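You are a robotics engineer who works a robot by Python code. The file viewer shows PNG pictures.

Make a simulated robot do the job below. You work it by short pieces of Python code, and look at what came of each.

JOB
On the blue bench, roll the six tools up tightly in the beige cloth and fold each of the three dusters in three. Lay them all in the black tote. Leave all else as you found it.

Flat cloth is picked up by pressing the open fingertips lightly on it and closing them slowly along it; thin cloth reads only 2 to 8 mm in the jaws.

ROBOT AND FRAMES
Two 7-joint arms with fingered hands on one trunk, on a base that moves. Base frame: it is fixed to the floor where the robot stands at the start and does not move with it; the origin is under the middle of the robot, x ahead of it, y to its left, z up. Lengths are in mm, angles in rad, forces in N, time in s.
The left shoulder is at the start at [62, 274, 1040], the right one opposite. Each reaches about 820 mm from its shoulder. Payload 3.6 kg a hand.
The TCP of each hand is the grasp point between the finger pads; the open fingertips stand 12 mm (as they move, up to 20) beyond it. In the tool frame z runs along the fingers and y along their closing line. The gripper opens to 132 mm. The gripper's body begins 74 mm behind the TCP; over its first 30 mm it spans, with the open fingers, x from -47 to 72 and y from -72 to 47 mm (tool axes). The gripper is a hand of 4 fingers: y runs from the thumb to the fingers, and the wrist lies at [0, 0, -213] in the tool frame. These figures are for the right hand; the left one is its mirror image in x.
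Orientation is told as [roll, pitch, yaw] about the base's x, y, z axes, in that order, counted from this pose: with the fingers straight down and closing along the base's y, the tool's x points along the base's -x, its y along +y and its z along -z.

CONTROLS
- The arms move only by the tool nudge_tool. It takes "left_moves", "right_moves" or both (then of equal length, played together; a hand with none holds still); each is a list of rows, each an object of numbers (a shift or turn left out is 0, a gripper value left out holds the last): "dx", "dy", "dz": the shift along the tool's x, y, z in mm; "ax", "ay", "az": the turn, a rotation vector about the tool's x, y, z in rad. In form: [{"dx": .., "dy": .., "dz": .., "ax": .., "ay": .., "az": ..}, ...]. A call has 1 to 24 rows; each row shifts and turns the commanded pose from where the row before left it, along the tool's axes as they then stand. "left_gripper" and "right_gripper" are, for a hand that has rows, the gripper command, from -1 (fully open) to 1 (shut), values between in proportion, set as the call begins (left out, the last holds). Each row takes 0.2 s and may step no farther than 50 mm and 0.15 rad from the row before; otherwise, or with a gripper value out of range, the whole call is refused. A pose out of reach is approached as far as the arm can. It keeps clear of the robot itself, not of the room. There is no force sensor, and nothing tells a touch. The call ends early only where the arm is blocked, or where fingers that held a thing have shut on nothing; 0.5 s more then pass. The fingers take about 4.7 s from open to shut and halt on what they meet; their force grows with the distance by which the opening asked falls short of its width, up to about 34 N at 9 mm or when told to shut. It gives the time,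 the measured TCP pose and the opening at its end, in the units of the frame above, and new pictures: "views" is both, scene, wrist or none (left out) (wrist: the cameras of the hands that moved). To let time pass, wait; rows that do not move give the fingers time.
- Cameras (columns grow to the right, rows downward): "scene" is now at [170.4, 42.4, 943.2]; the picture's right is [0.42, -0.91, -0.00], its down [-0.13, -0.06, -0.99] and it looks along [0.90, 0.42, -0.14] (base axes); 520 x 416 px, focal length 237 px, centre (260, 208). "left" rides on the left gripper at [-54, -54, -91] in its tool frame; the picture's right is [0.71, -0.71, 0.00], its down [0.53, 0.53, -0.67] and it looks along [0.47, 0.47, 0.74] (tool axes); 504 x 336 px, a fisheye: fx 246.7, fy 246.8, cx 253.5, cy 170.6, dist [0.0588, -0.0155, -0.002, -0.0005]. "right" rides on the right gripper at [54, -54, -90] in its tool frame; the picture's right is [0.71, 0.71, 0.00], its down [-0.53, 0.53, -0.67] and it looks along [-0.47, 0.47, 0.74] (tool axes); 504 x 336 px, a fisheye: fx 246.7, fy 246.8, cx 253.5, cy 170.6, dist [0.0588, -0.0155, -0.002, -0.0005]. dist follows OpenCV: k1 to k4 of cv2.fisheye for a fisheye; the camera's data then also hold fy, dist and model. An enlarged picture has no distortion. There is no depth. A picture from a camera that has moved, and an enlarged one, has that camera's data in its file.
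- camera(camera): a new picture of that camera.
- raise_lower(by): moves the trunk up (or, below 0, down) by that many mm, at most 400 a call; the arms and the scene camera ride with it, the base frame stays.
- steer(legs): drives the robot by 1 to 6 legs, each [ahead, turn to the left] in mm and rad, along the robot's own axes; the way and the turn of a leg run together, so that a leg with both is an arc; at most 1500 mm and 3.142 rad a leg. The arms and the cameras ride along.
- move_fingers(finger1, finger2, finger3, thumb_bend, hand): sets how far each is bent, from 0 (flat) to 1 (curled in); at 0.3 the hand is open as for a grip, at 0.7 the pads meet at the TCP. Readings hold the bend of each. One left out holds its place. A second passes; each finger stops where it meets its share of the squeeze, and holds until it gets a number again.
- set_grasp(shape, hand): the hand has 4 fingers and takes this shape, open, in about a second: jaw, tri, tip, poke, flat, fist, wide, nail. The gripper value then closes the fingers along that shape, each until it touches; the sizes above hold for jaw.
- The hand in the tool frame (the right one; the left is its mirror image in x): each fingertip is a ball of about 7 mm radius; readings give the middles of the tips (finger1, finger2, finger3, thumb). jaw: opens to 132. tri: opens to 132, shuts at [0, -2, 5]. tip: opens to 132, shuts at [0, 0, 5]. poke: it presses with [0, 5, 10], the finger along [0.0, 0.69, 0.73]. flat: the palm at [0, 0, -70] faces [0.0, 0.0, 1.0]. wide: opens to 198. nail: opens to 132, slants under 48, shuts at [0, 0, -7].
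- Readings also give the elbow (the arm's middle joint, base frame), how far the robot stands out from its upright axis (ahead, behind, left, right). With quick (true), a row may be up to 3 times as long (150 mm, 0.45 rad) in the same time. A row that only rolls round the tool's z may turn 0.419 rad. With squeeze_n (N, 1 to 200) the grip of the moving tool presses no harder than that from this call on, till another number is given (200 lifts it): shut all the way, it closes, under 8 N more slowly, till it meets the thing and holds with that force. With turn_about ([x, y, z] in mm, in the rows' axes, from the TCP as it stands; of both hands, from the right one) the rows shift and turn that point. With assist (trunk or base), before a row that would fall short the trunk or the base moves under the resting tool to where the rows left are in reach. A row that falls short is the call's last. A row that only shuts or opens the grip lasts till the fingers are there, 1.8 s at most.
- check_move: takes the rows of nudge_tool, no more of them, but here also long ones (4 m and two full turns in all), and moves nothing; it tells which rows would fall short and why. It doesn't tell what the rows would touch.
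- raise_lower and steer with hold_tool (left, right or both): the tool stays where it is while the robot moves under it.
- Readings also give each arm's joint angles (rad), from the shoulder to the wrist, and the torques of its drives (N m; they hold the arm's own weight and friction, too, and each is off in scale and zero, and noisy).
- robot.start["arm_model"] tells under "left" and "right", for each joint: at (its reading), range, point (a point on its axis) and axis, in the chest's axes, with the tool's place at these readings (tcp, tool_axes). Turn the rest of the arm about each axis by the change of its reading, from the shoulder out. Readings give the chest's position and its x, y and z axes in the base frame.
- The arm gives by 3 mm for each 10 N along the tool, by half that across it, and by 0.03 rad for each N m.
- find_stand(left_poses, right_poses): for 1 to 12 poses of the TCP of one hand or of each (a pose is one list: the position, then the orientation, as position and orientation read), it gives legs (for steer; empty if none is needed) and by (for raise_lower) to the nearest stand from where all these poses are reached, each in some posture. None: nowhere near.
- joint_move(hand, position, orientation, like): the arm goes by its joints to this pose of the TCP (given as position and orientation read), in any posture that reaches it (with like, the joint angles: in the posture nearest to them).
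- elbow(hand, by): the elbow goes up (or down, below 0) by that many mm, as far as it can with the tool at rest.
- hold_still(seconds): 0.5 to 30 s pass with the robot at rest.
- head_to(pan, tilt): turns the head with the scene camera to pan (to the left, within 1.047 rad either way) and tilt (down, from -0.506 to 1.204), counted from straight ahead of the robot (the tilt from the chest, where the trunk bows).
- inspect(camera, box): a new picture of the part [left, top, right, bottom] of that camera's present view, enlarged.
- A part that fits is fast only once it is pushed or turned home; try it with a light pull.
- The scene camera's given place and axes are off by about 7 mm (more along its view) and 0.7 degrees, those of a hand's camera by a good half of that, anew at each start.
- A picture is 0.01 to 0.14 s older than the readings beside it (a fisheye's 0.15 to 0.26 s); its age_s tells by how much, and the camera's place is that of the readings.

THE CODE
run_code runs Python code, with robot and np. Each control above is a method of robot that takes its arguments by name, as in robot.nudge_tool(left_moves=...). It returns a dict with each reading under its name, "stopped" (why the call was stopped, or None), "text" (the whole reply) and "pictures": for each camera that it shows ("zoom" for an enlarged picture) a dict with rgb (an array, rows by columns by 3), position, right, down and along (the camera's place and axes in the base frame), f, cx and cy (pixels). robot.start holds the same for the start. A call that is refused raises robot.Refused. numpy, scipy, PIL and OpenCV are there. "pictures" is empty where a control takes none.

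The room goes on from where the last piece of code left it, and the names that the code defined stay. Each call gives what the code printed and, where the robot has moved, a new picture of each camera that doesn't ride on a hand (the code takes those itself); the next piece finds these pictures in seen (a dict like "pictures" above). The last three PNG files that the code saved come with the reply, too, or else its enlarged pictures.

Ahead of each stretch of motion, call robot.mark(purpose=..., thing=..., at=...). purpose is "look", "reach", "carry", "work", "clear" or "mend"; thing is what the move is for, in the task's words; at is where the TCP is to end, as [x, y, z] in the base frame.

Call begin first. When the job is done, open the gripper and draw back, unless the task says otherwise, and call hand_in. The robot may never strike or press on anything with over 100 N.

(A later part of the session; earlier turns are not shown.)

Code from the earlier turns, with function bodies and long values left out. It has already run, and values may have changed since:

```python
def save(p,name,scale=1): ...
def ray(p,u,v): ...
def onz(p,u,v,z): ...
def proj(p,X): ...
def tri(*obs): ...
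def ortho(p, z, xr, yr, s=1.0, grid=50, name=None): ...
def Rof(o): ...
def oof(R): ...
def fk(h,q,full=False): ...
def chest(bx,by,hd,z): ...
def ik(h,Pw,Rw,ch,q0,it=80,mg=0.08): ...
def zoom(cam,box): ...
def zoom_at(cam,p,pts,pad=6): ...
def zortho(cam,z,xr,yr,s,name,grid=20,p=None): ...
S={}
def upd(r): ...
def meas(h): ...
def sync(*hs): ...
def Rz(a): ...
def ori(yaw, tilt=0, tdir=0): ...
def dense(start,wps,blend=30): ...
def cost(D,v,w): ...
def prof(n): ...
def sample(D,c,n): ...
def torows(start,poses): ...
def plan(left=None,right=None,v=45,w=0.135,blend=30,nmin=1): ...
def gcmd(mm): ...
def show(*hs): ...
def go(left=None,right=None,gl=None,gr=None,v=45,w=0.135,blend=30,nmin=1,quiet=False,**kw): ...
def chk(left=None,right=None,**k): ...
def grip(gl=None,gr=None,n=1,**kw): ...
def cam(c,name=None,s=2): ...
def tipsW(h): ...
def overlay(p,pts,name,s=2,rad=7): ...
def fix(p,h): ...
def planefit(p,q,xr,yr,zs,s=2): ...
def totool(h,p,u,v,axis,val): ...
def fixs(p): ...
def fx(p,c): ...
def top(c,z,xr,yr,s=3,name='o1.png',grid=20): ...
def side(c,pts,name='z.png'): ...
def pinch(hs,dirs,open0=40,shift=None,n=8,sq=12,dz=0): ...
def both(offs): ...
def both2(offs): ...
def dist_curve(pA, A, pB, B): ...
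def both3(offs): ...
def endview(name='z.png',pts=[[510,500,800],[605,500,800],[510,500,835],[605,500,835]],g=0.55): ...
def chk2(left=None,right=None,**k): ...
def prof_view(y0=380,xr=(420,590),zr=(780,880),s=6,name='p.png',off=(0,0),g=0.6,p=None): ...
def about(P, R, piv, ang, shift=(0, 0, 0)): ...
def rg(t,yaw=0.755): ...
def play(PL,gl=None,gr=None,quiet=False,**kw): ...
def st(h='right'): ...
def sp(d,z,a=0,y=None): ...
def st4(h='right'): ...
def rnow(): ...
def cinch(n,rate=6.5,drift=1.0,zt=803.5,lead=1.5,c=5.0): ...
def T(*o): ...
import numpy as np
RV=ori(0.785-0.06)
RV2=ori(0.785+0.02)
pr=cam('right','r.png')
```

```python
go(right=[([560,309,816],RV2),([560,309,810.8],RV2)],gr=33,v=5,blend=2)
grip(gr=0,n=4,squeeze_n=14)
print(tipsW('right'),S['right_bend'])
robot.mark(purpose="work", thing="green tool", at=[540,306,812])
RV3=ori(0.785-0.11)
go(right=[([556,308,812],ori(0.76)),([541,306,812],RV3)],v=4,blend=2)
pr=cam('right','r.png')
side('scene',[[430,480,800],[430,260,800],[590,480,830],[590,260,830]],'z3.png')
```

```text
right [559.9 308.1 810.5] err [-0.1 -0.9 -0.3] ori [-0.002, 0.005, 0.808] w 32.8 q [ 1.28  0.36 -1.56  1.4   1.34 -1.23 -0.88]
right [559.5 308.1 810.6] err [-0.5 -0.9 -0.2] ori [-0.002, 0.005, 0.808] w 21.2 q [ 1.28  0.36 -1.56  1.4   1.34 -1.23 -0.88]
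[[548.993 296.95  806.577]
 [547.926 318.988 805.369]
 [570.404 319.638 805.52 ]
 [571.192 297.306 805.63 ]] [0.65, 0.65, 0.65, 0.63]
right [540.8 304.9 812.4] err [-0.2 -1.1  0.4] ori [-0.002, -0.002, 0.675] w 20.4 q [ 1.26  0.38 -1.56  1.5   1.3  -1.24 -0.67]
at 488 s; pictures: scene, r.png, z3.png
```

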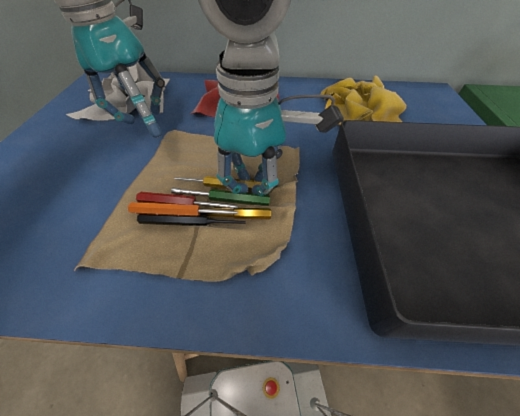

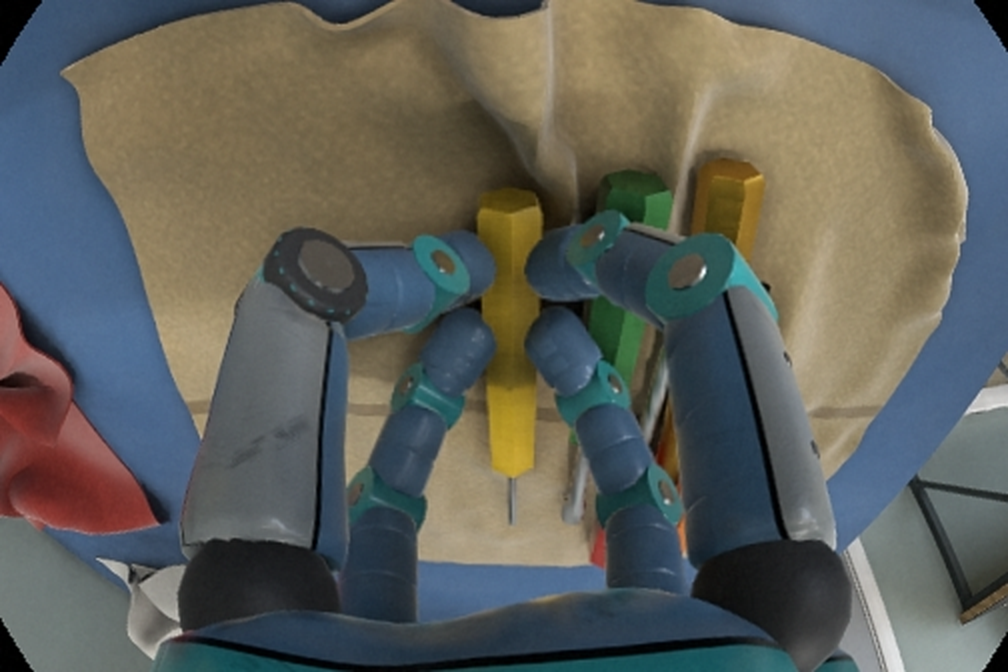

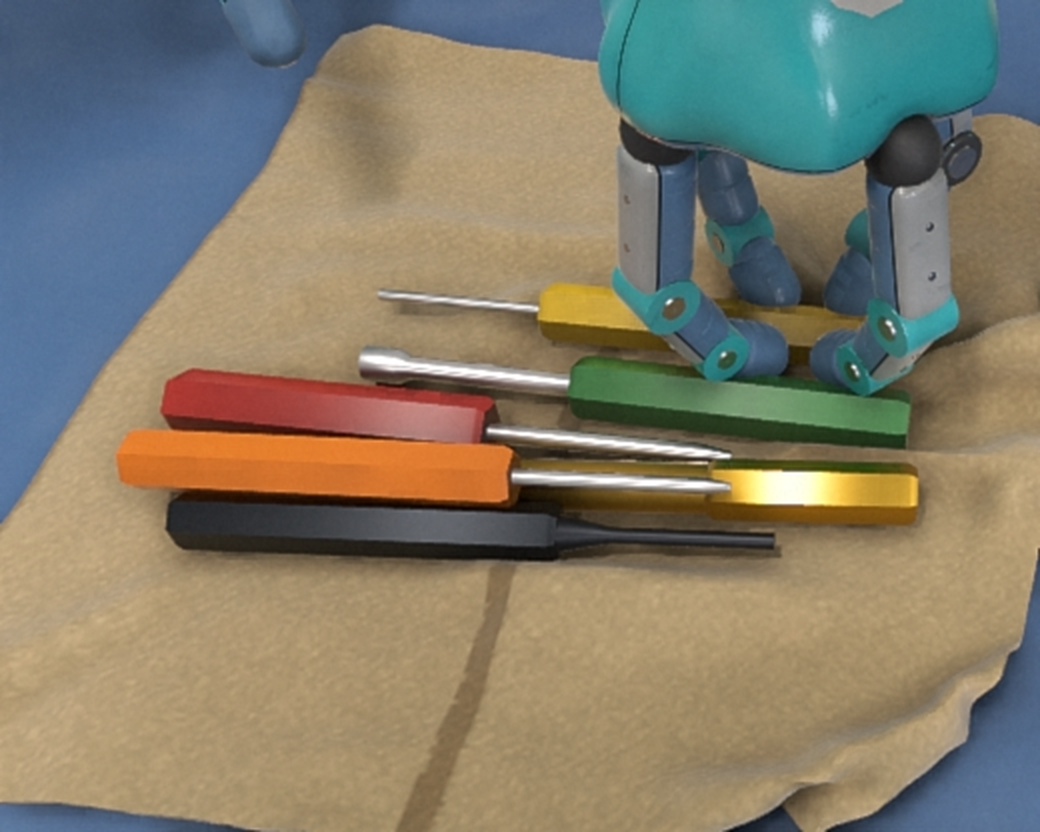

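```python
robot.mark(purpose="carry", thing="yellow tool", at=[504,301,826])
go(right=[([543,306,836],RV3),([520,303,840],RV3)],v=15,blend=8)
pr=cam('right','r.png')
side('scene',[[430,480,800],[430,240,800],[590,480,830],[590,240,830]],'z3.png')
o=ortho(fix(pr,'right'),806,(440,600),(240,490),4,10,'o2.png')
```

```text
right [519.6 301.7 839.7] err [-0.4 -1.3 -0.3] ori [0.0, -0.002, 0.675] w 20.4 q [ 1.31  0.42 -1.55  1.64  1.31 -1.27 -0.57]
at 489 s; pictures: scene, r.png, z3.png, o2.png
```

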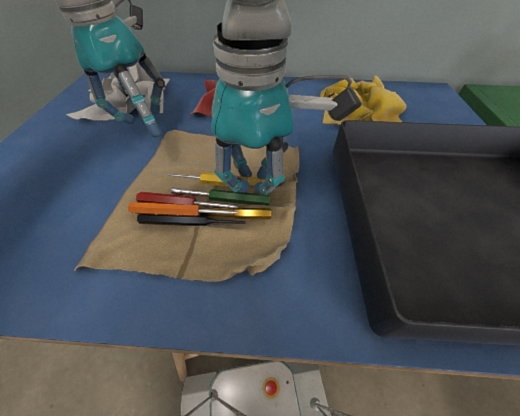

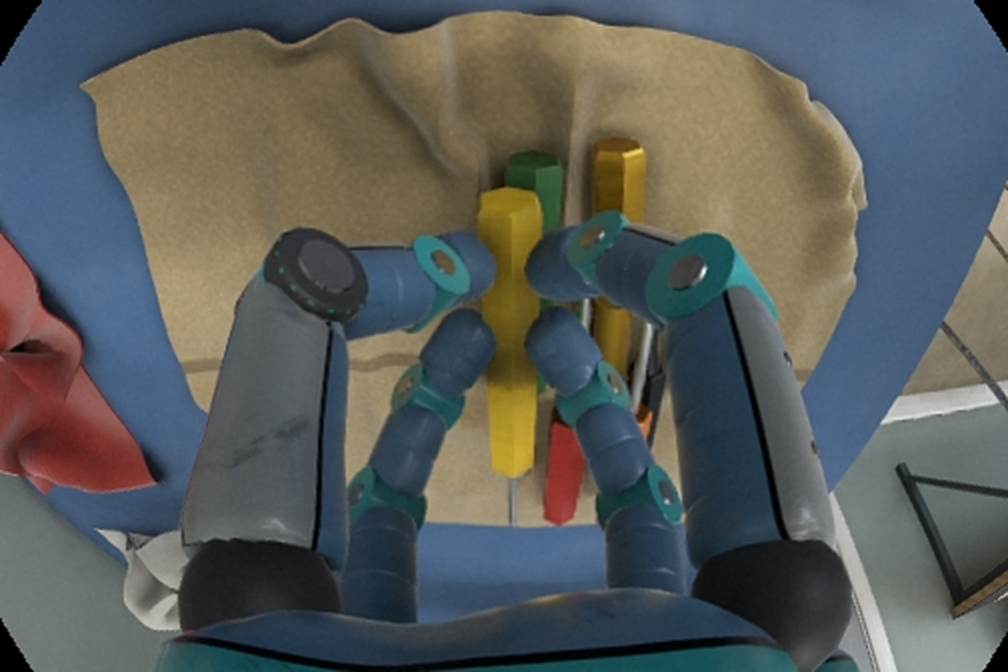

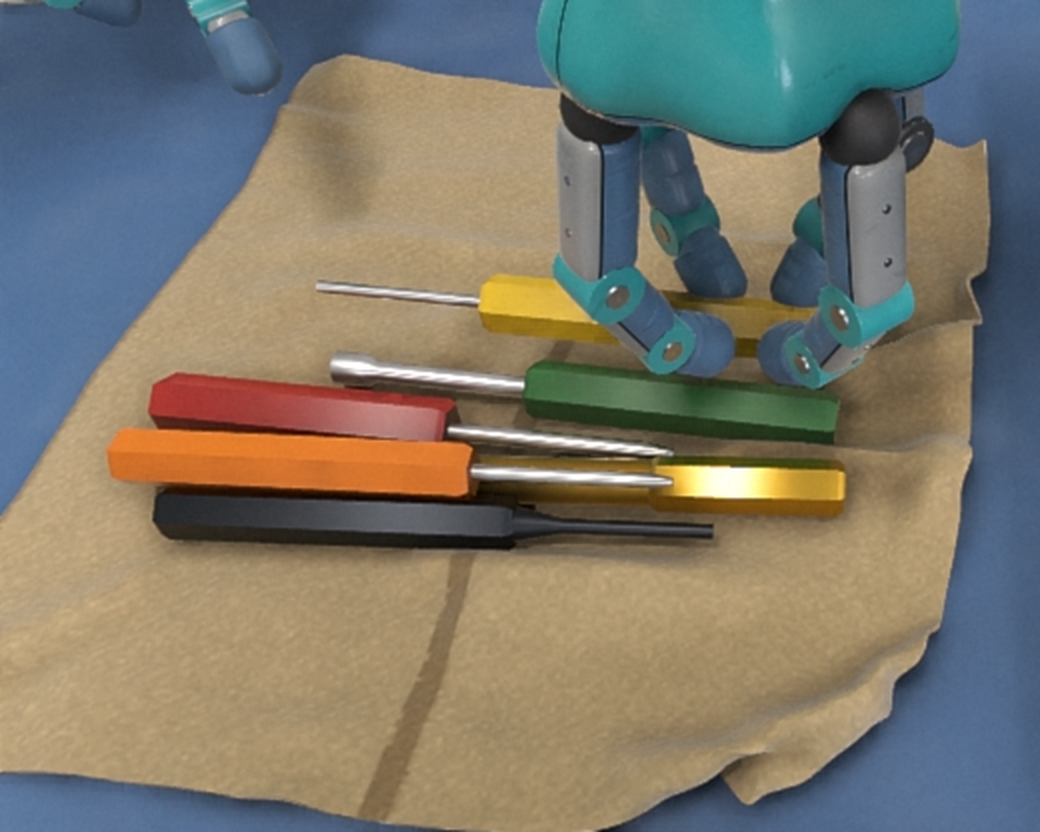

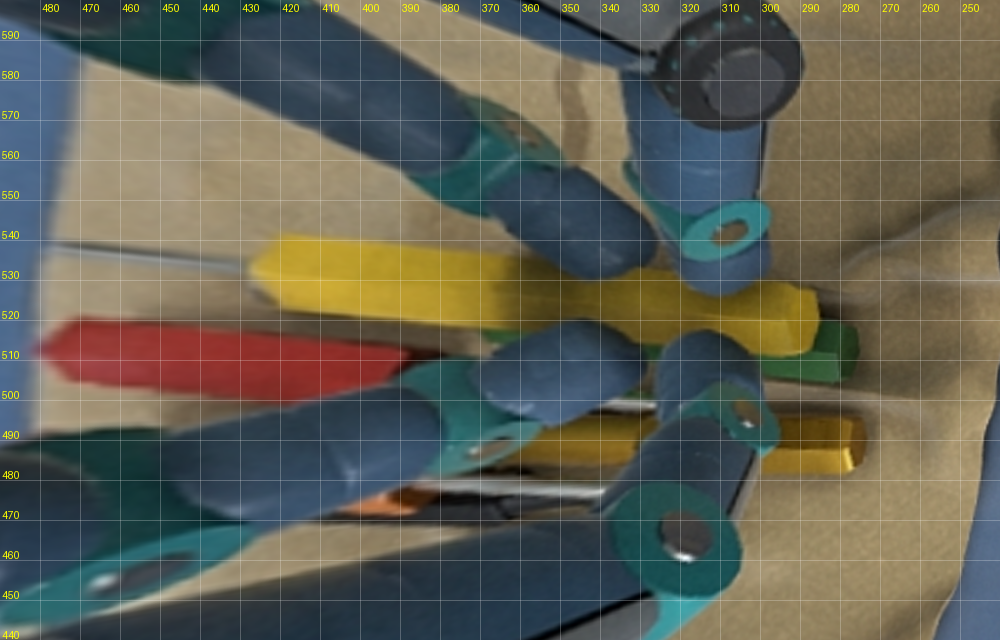

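```python
RV4=ori(0.785-0.09)
go(right=[([503,302,836],RV4),([502,302,824],RV4)],v=10,blend=5)
side('scene',[[430,480,800],[430,240,800],[590,480,830],[590,240,830]],'z1.png')
robot.mark(purpose="clear", thing="yellow tool", at=[503,300,850])
grip(gr=31,n=2)
go(right=[([503,301,852],RV4)],v=15)
pr=cam('right','r.png')
side('scene',[[430,480,800],[430,240,800],[590,480,830],[590,240,830]],'z3.png')
```

```text
right [501.5 301.6 823.1] err [-0.5 -0.4 -0.9] ori [0.002, 0.0, 0.691] w 20.4 q [ 1.28  0.41 -1.58  1.67  1.26 -1.26 -0.54]
right [501.8 301.4 823.4] err [-0.2 -0.6 -0.6] ori [0.002, 0.0, 0.691] w 29.2 q [ 1.28  0.41 -1.58  1.67  1.26 -1.26 -0.54]
right [502.9 299.7 851.4] err [-0.1 -1.3 -0.6] ori [0.002, -0.002, 0.691] w 30.6 q [ 1.32  0.44 -1.54  1.72  1.3  -1.3  -0.52]
at 494 s; pictures: scene, z1.png, r.png, z3.png
```

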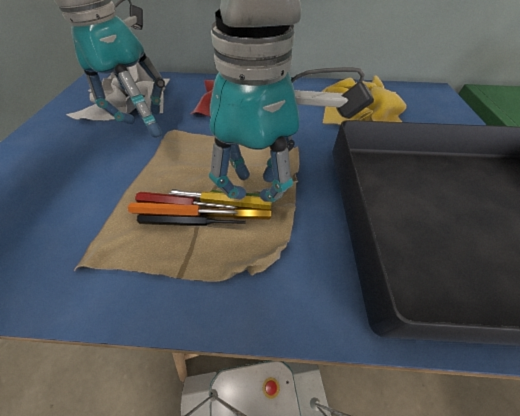

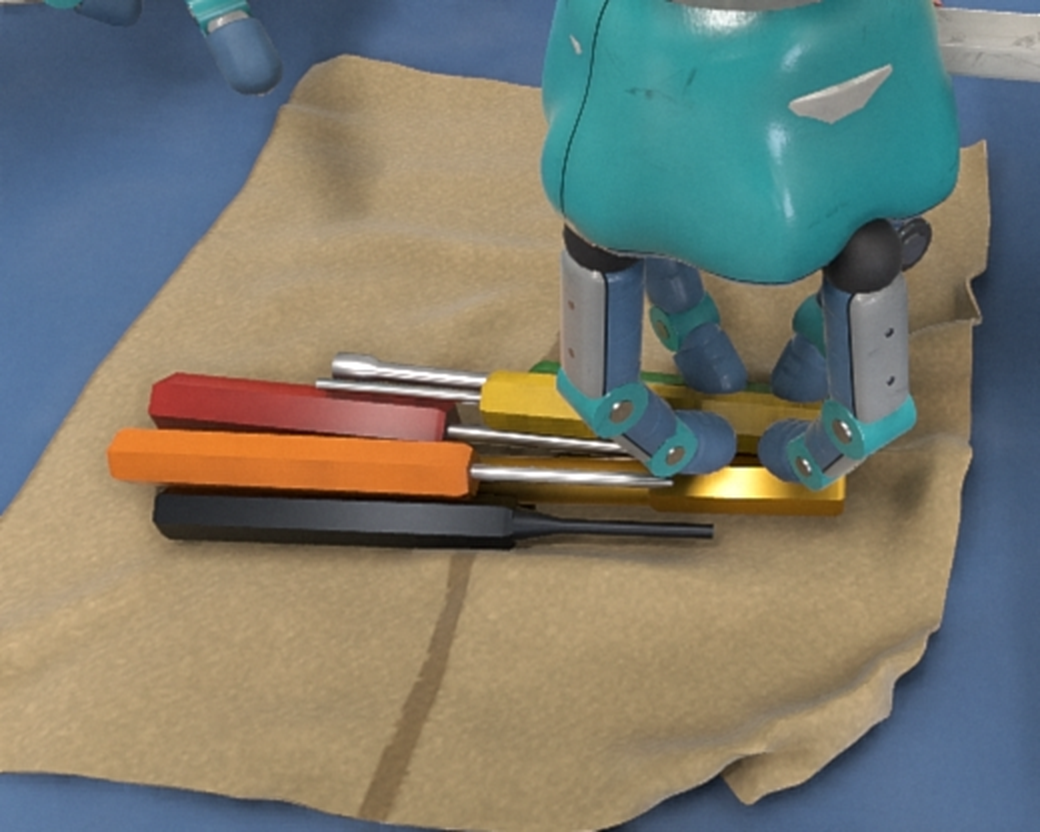

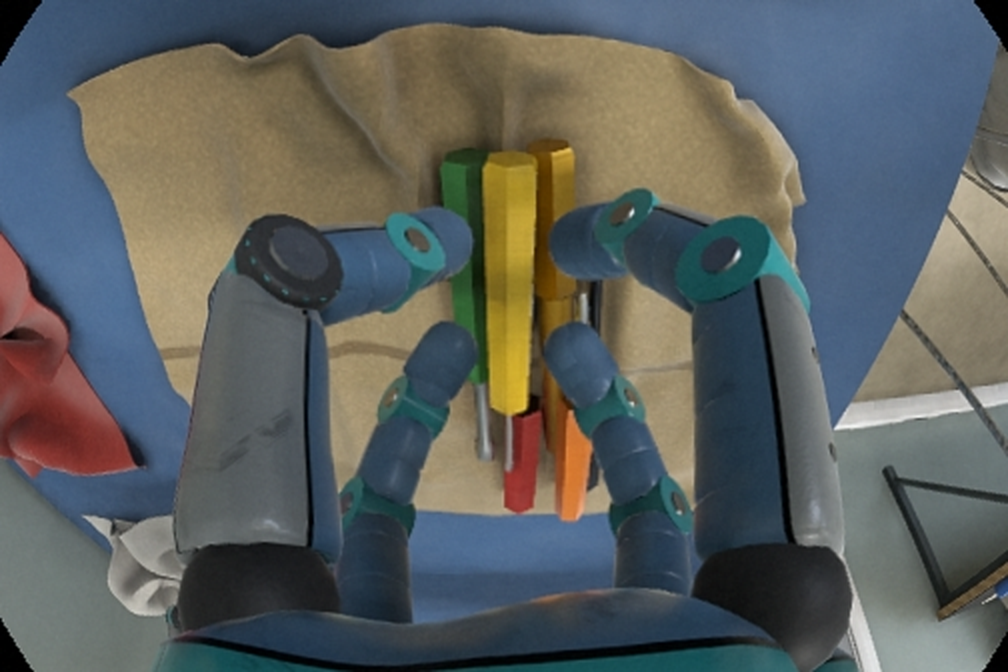

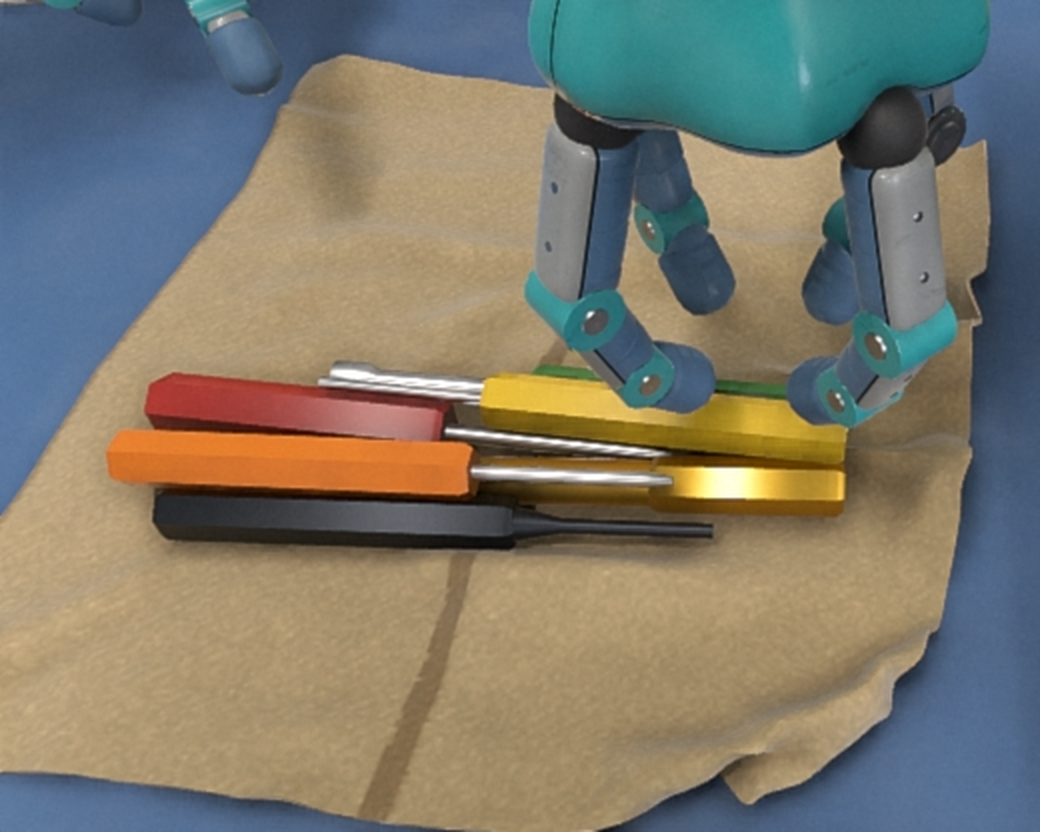

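```python
robot.mark(purpose="reach", thing="beige cloth", at=[412,280,812])
upd(robot.set_grasp(shape='tip',hand='right'))
Lw=[([640,510,885],ori(0.4)),([480,520,885],ori(0.0)),([425,512,850],ori(-0.1))]
Rw=[([485,296,868],ori(0.4)),([435,284,866],ori(-0.1)),([416,280,848],ori(-0.35))]
print(chk2(Lw,Rw))
go(left=Lw,right=Rw,gl=26,gr=28,v=32)
pl=cam('left','l.png'); pr=cam('right','r.png'); p=cam('scene','s.png')
```

```text
every row is in reach
left [425.2 511.7 849.5] err [ 0.2 -0.3 -0.5] ori [-0.003, -0.004, -0.096] w 26.0 q [ 1.14  0.89 -1.53  2.14 -1.98  1.29 -0.28]
right [415.5 279.3 847.8] err [-0.5 -0.7 -0.2] ori [0.0, 0.003, -0.349] w 27.8 q [ 1.18  0.44 -1.51  2.01  1.13 -1.45  0.77]
at 497 s; pictures: scene, l.png, r.png, s.png
```

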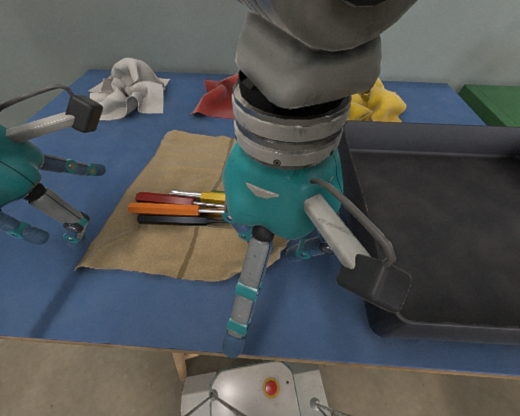

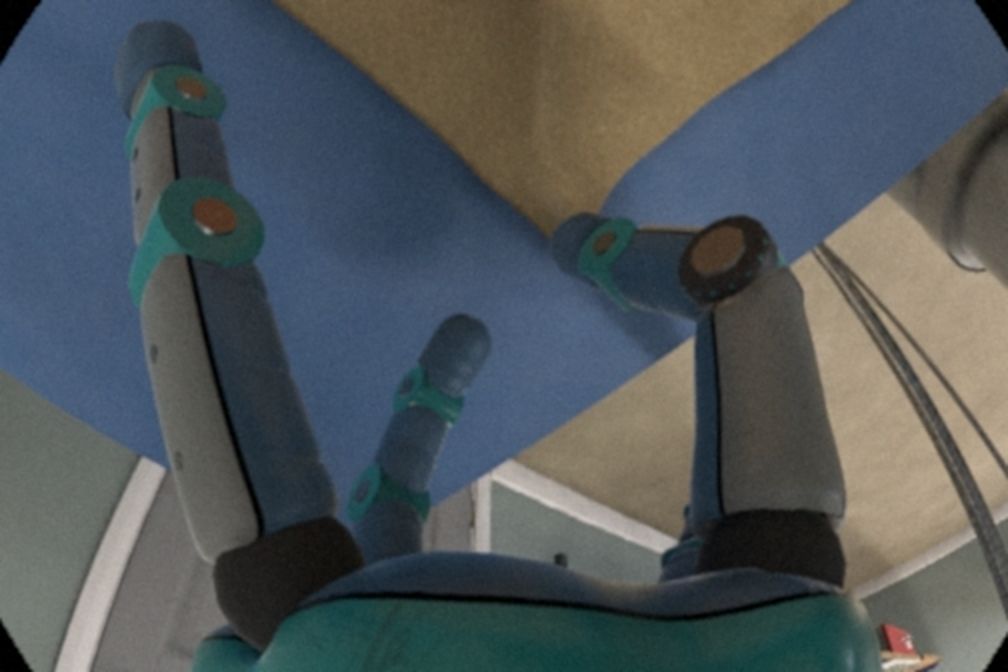

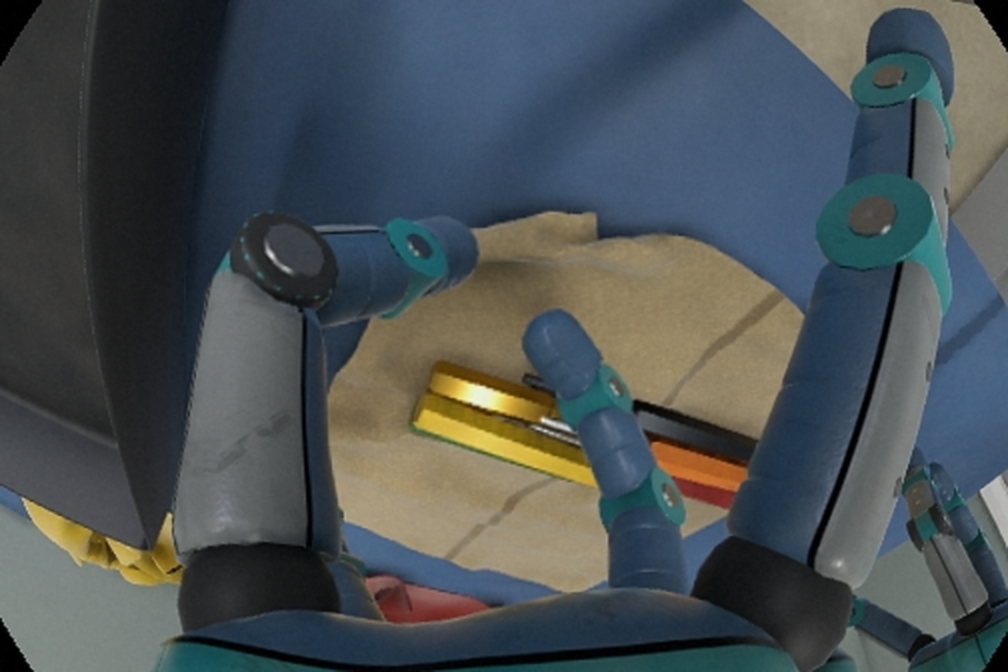

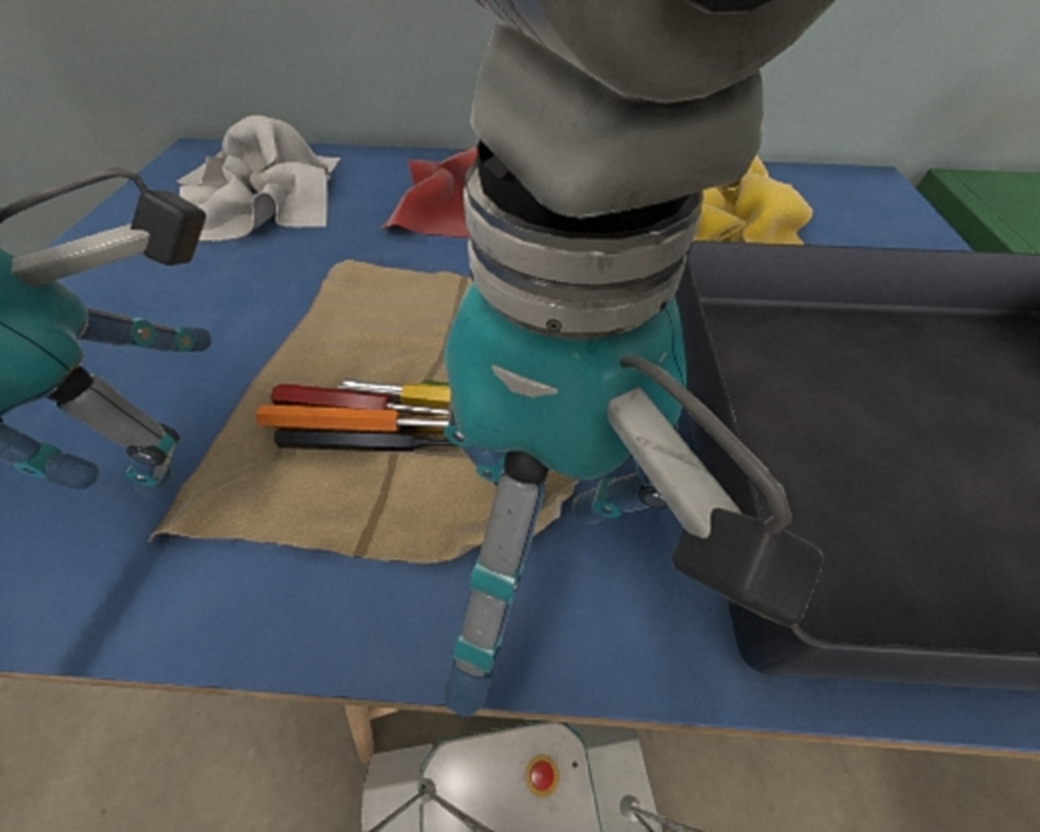

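```python
plf=fix(pl,'left'); prf=fix(pr,'right')
ortho(plf,804,(380,500),(450,560),7,10,'o1.png')
ortho(prf,802,(370,540),(230,400),5,10,'o2.png')
r=robot.inspect(camera='right',box=[200,80,360,180]); zr=r['pictures']['zoom']; save(zr,'z2.png',2)
```

```text
at 497 s; pictures: o1.png, o2.png, z2.png
```

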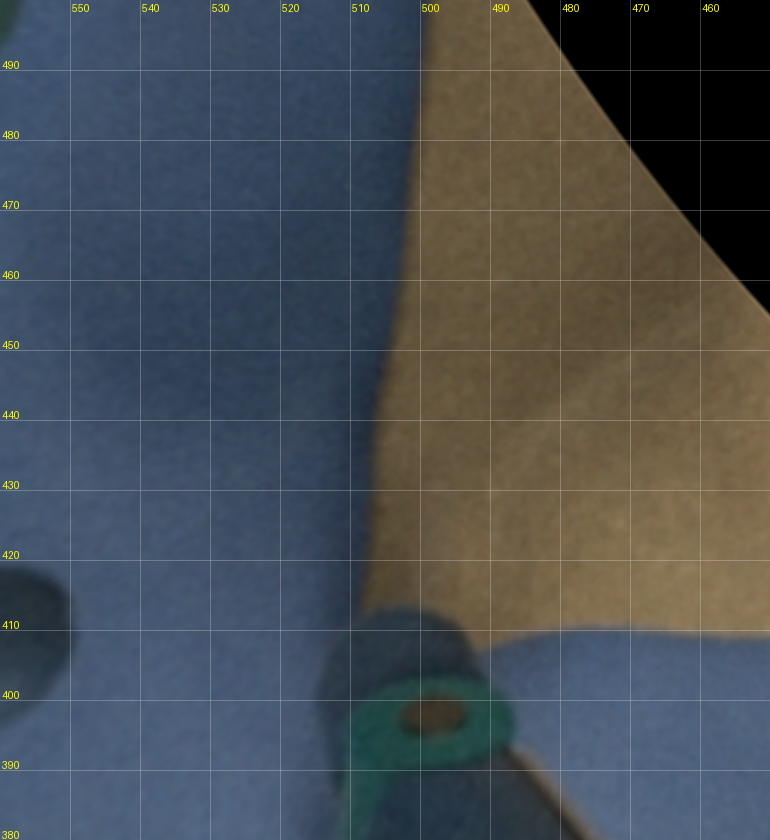

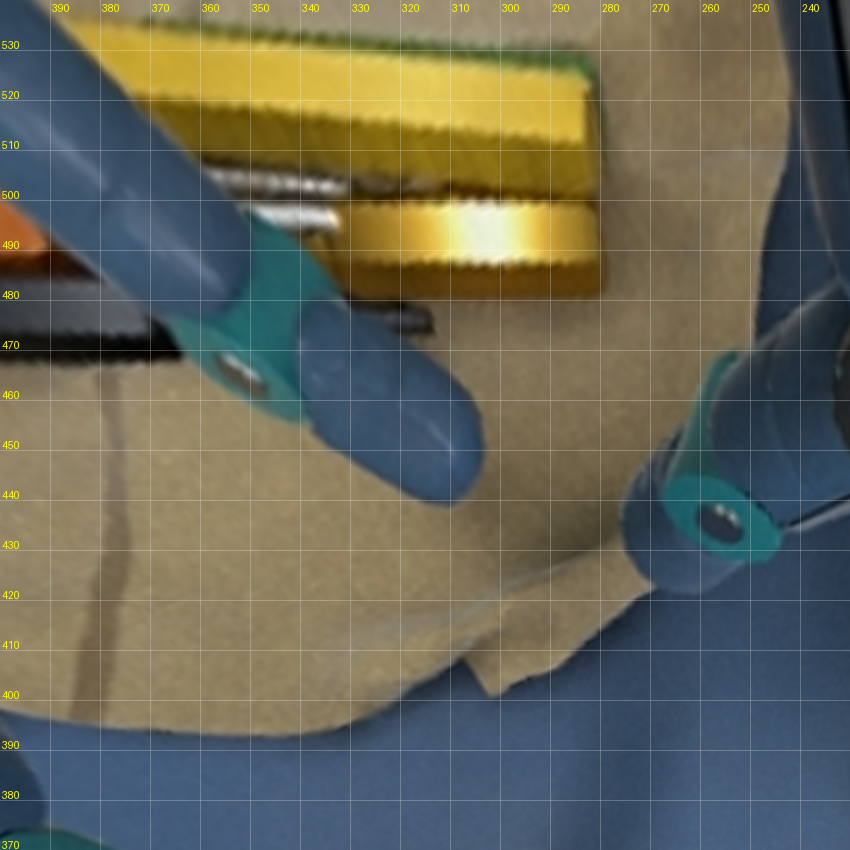

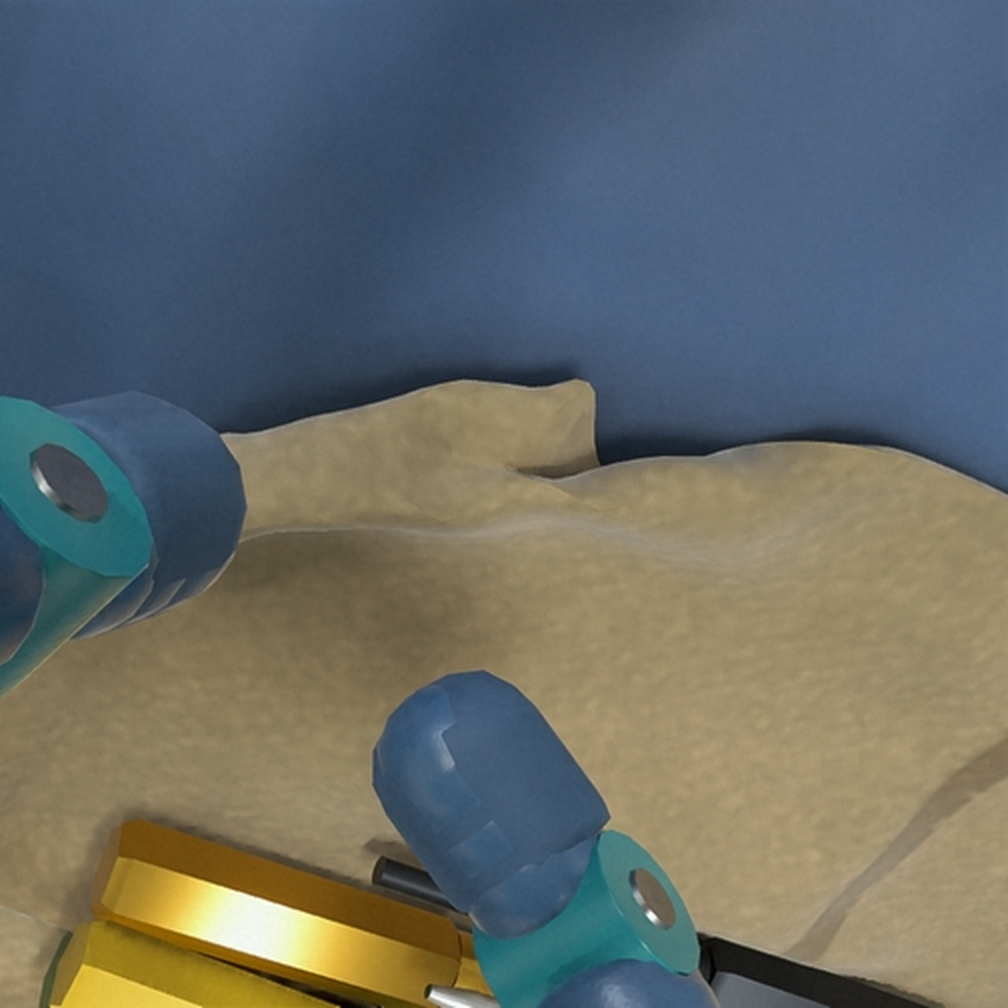

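```python
RLc=ori(-0.08); RRc=ori(-1.06)
Lw=[([423,503,835],RLc),([422,501,813],RLc)]
Rw=[([404,322,835],RRc),([404,323,809],RRc)]
print(chk2(Lw,Rw))
go(left=Lw,right=Rw,gl=22,gr=24,v=18,blend=8)
pr=cam('right','r0.png')
grip(gl=0,gr=0,n=6,squeeze_n=12)
robot.mark(purpose="mend", thing="beige cloth", at=[413,322,848])
go(left=[([424,501,828],RLc)],right=[([407,323,830],RRc),([414,322,848],RRc)],v=12)
print(S['left_bend'],S['right_bend'])
pl=cam('left','l.png'); pr=cam('right','r.png'); p=cam('scene','s.png')
```

```text
every row is in reach
left [422.3 500.4 814.5] err [ 0.3 -0.6  1.5] ori [-0.006, -0.004, -0.08] w 22.2 q [ 1.08  0.82 -1.56  2.07 -2.06  1.26 -0.26]
right [403.6 322.8 808.7] err [-0.4 -0.2 -0.3] ori [0.0, 0.002, -1.063] w 23.6 q [ 1.03  0.26 -1.46  1.82  1.   -1.52  1.41]
left [422.7 500.2 815.7] err [ 0.7 -0.8  2.7] ori [-0.004, -0.004, -0.08] w 0.0 q [ 1.09  0.82 -1.56  2.07 -2.06  1.26 -0.26]
right [403.9 323.7 810.1] err [-0.1  0.7  1.1] ori [0.005, 0.004, -1.065] w 0.0 q [ 1.03  0.26 -1.46  1.82  1.   -1.52  1.41]
left [424.6 500.1 828. ] err [ 0.6 -0.9  0. ] ori [-0.006, -0.002, -0.08] w 0.0 q [ 1.11  0.83 -1.54  2.09 -2.03  1.28 -0.26]
right [413.4 321.6 847.4] err [-0.6 -0.4 -0.6] ori [-0.002, 0.004, -1.065] w 0.0 q [ 1.08  0.29 -1.39  1.88  1.07 -1.58  1.42]
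[0.17, 0.71, 0.27, 0.67] [0.2, 0.68, 0.28, 0.7]
at 506 s; pictures: scene, l.png, r.png, s.png
```

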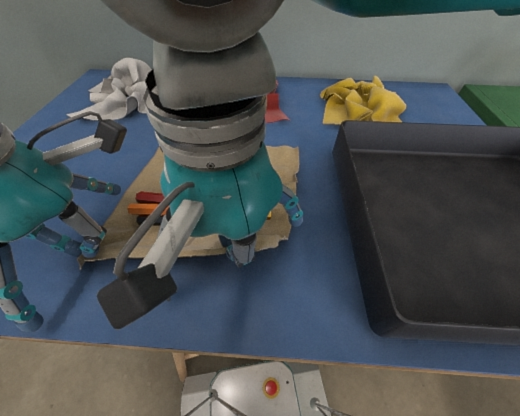

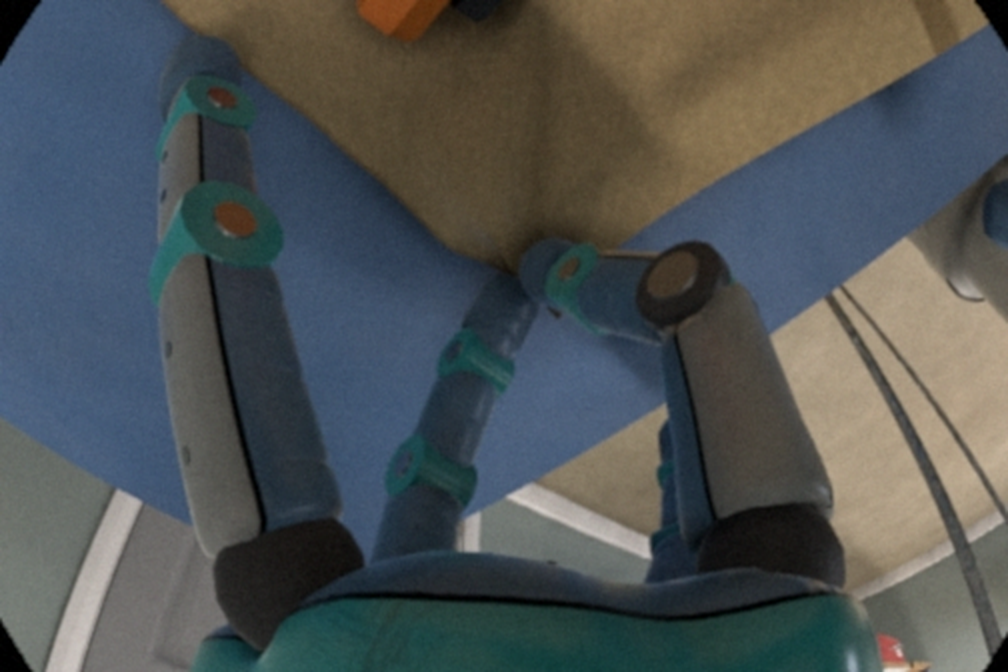

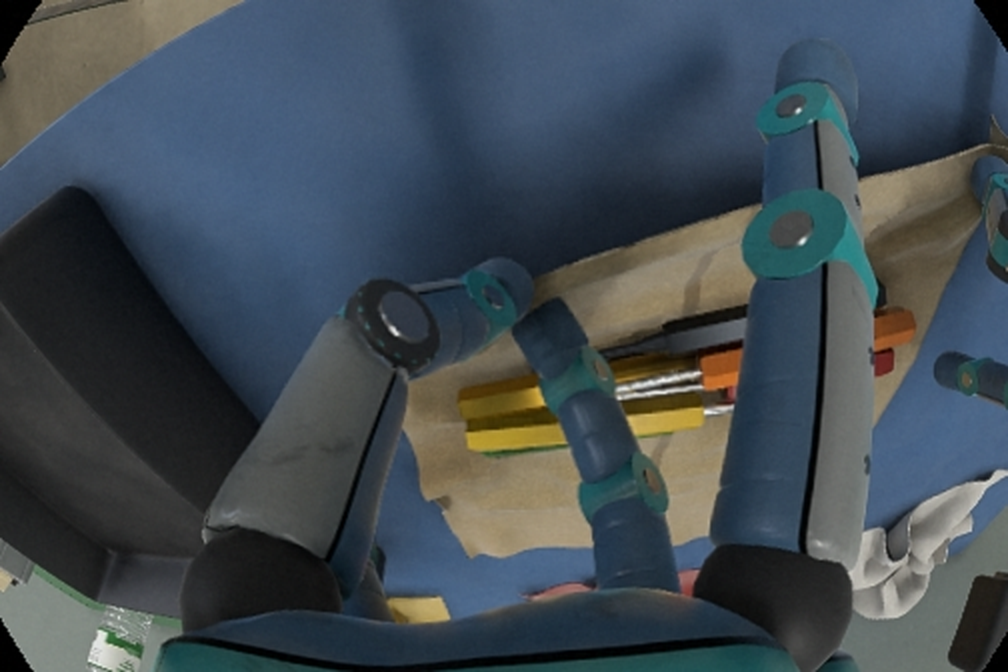

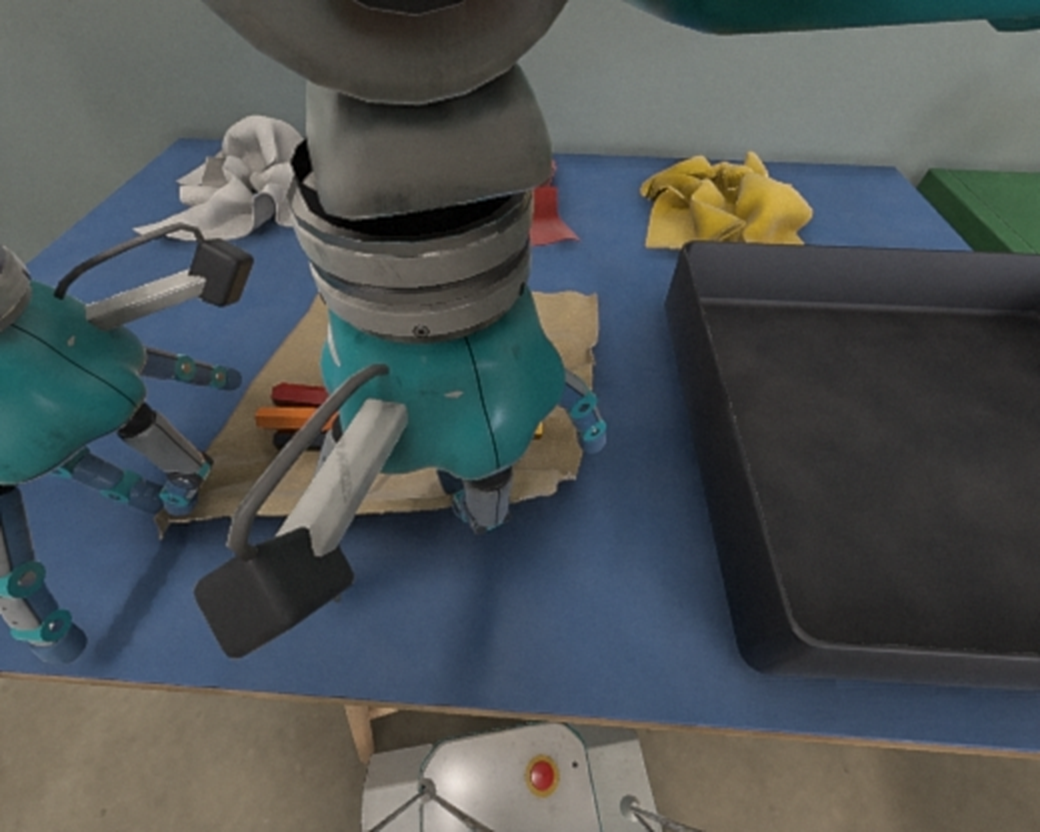

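```python
r=robot.inspect(camera='scene',box=[230,200,330,280]); zs=r['pictures']['zoom']; save(zs,'z1.png',2)
r=robot.inspect(camera='right',box=[150,110,290,250]); zr=r['pictures']['zoom']; save(zr,'z2.png',2)
r=robot.inspect(camera='left',box=[390,0,504,130]); zl=r['pictures']['zoom']; save(zl,'z3.png',2)
```

```text
at 506 s; pictures: z1.png, z2.png, z3.png
```

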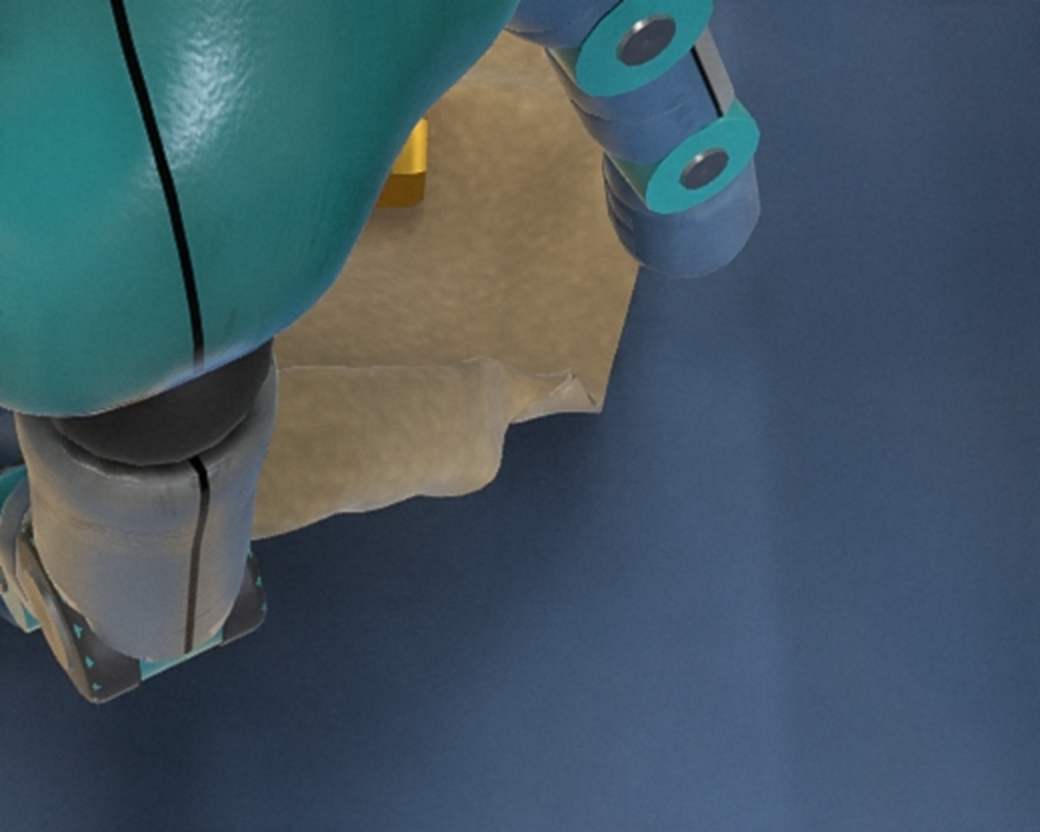

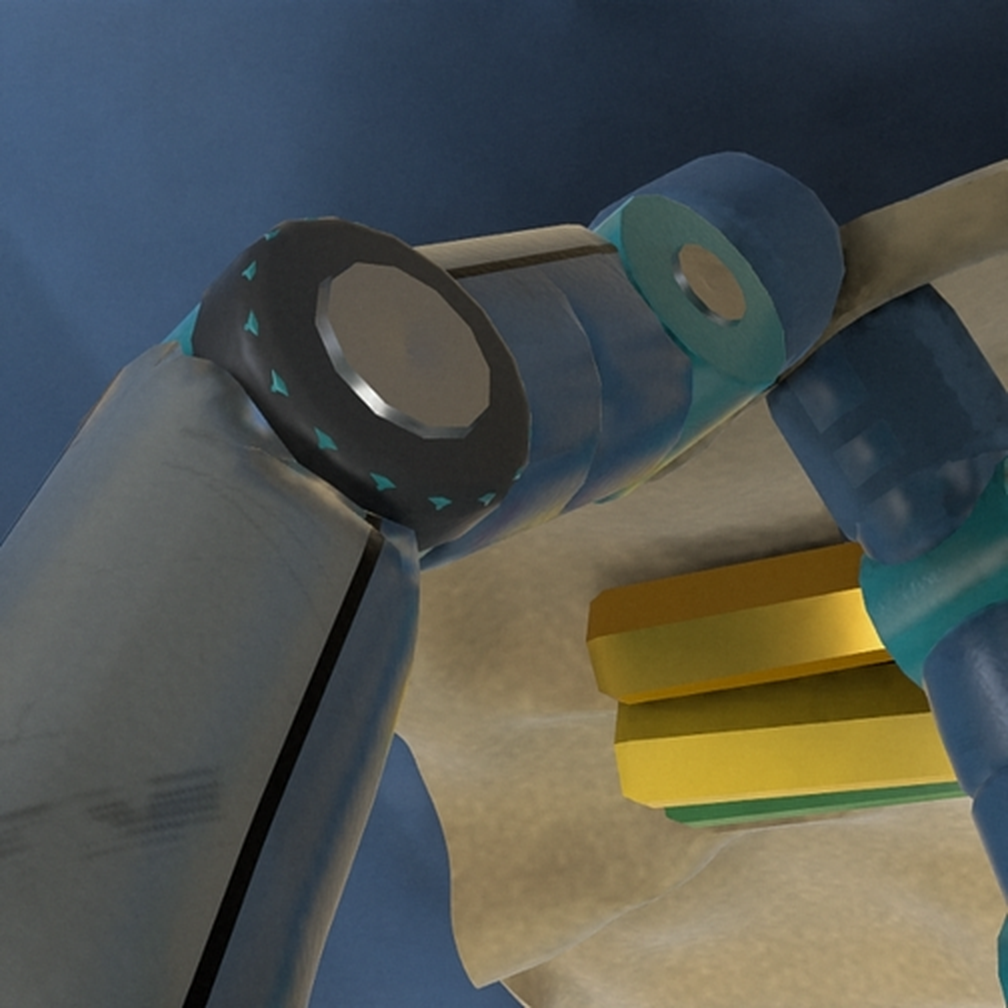

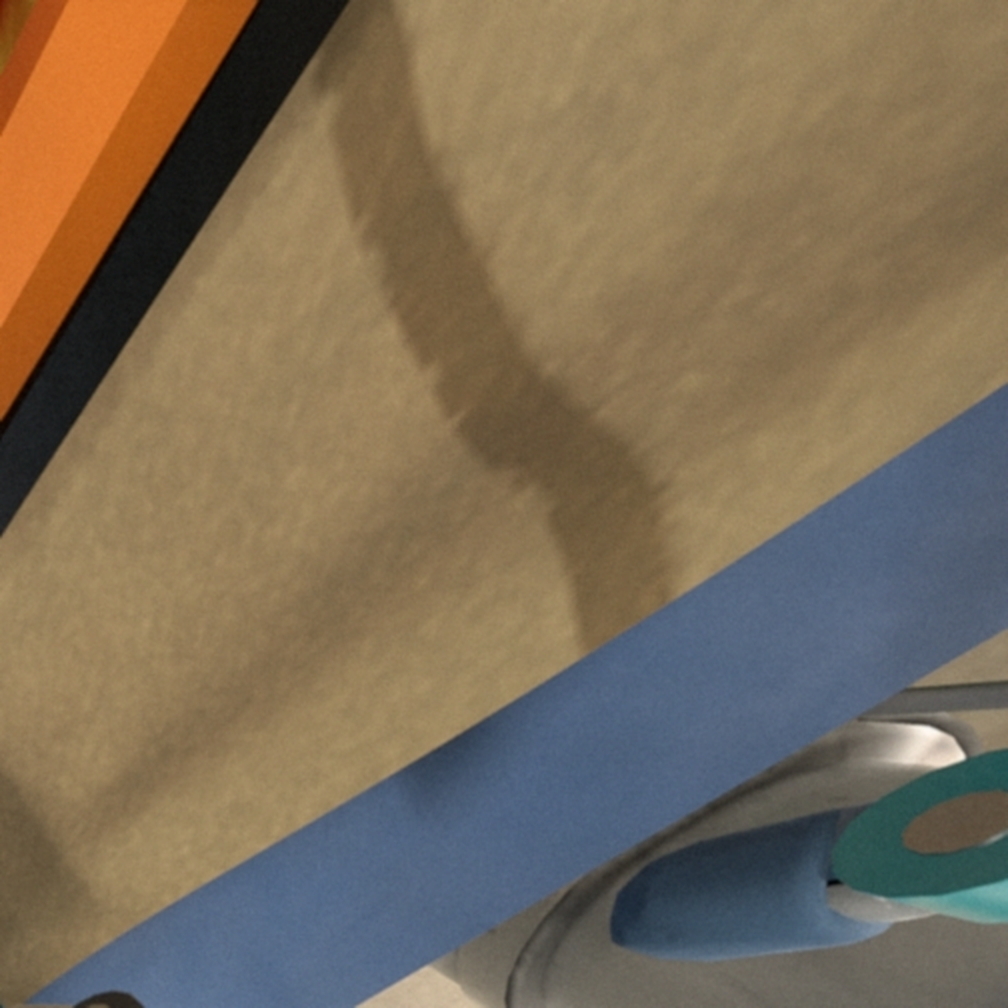

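```python
def invol(circ,L,angs,sgn=1):
    # circ: list of (x,z,r) in wrap order; string starts at the bottom of the first, heading -x (sgn=1) or +x (sgn=-1)
    C=[(sgn*c[0],c[1],c[2]) for c in circ]
    out=[]
    for a in angs:
        i=0; used=0; a0=0
        while True:
            x,z,r=C[i]
            if i+1<len(C):
                x2,z2,r2=C[i+1]; D=np.hypot(x2-x,z2-z)
                b=np.arctan2(z2-z,-(x2-x))%(2*np.pi)+np.arcsin((r-r2)/D)
                if a>b:
                    used+=r*(b-a0)+np.sqrt(D*D-(r-r2)**2); a0=b; i+=1; continue
            used+=r*(a-a0); break
        d=np.array([-np.cos(a),np.sin(a)]); n=np.array([-np.sin(a),-np.cos(a)])
        P=np.array([x,z])+r*n+(L-used)*d
        out.append((sgn*P[0],P[1],L-used))
    return np.array(out)
A=np.radians([40,60,80,100,120,140,160,175])
IL=invol([(479,809.5,8.5),(486,822,9.5)],58,A); IR=invol([(477,806,3.5),(503,817,9)],71,A)
print(IL.round(),IR.round(),sep='\n')
Lw=[([x,499-0.1*(x-424),z+5],ori(-0.08+0.04*i)) for i,(x,z,l) in enumerate(IL)]
Rw=[([x,322-0.1*(x-414),z+5],ori(-1.06+0.05*i)) for i,(x,z,l) in enumerate(IR)]
print(chk2(Lw,Rw))
robot.mark(purpose="work", thing="beige cloth", at=[float(v) for v in Rw[-1][0]])
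go(left=Lw[:6],right=Rw[:6],v=16,blend=5)
pl=cam('left','l.png'); pr=cam('right','r.png'); p=cam('scene','s.png')
```

```text
[[434. 836.  52.]
 [447. 848.  49.]
 [463. 853.  46.]
 [478. 853.  43.]
 [491. 849.  26.]
 [497. 844.  23.]
 [501. 837.  19.]
 [502. 833.  17.]]
[[422. 847.  69.]
 [440. 863.  67.]
 [462. 871.  66.]
 [485. 871.  65.]
 [506. 863.  64.]
 [523. 849.  62.]
 [530. 836.  32.]
 [532. 829.  30.]]
every row is in reach
left [497.5 491.6 848.4] err [ 0.4 -0.1 -0.3] ori [-0.002, 0.002, 0.119] w 0.0 q [ 1.18  0.75 -1.45  1.85 -1.88  1.31 -0.24]
right [522.4 310.8 853.2] err [-0.2 -0.3 -0.6] ori [0.003, -0.002, -0.81] w 0.0 q [ 1.17  0.39 -1.34  1.63  1.19 -1.47  0.85]
at 508 s; pictures: scene, l.png, r.png, s.png
```

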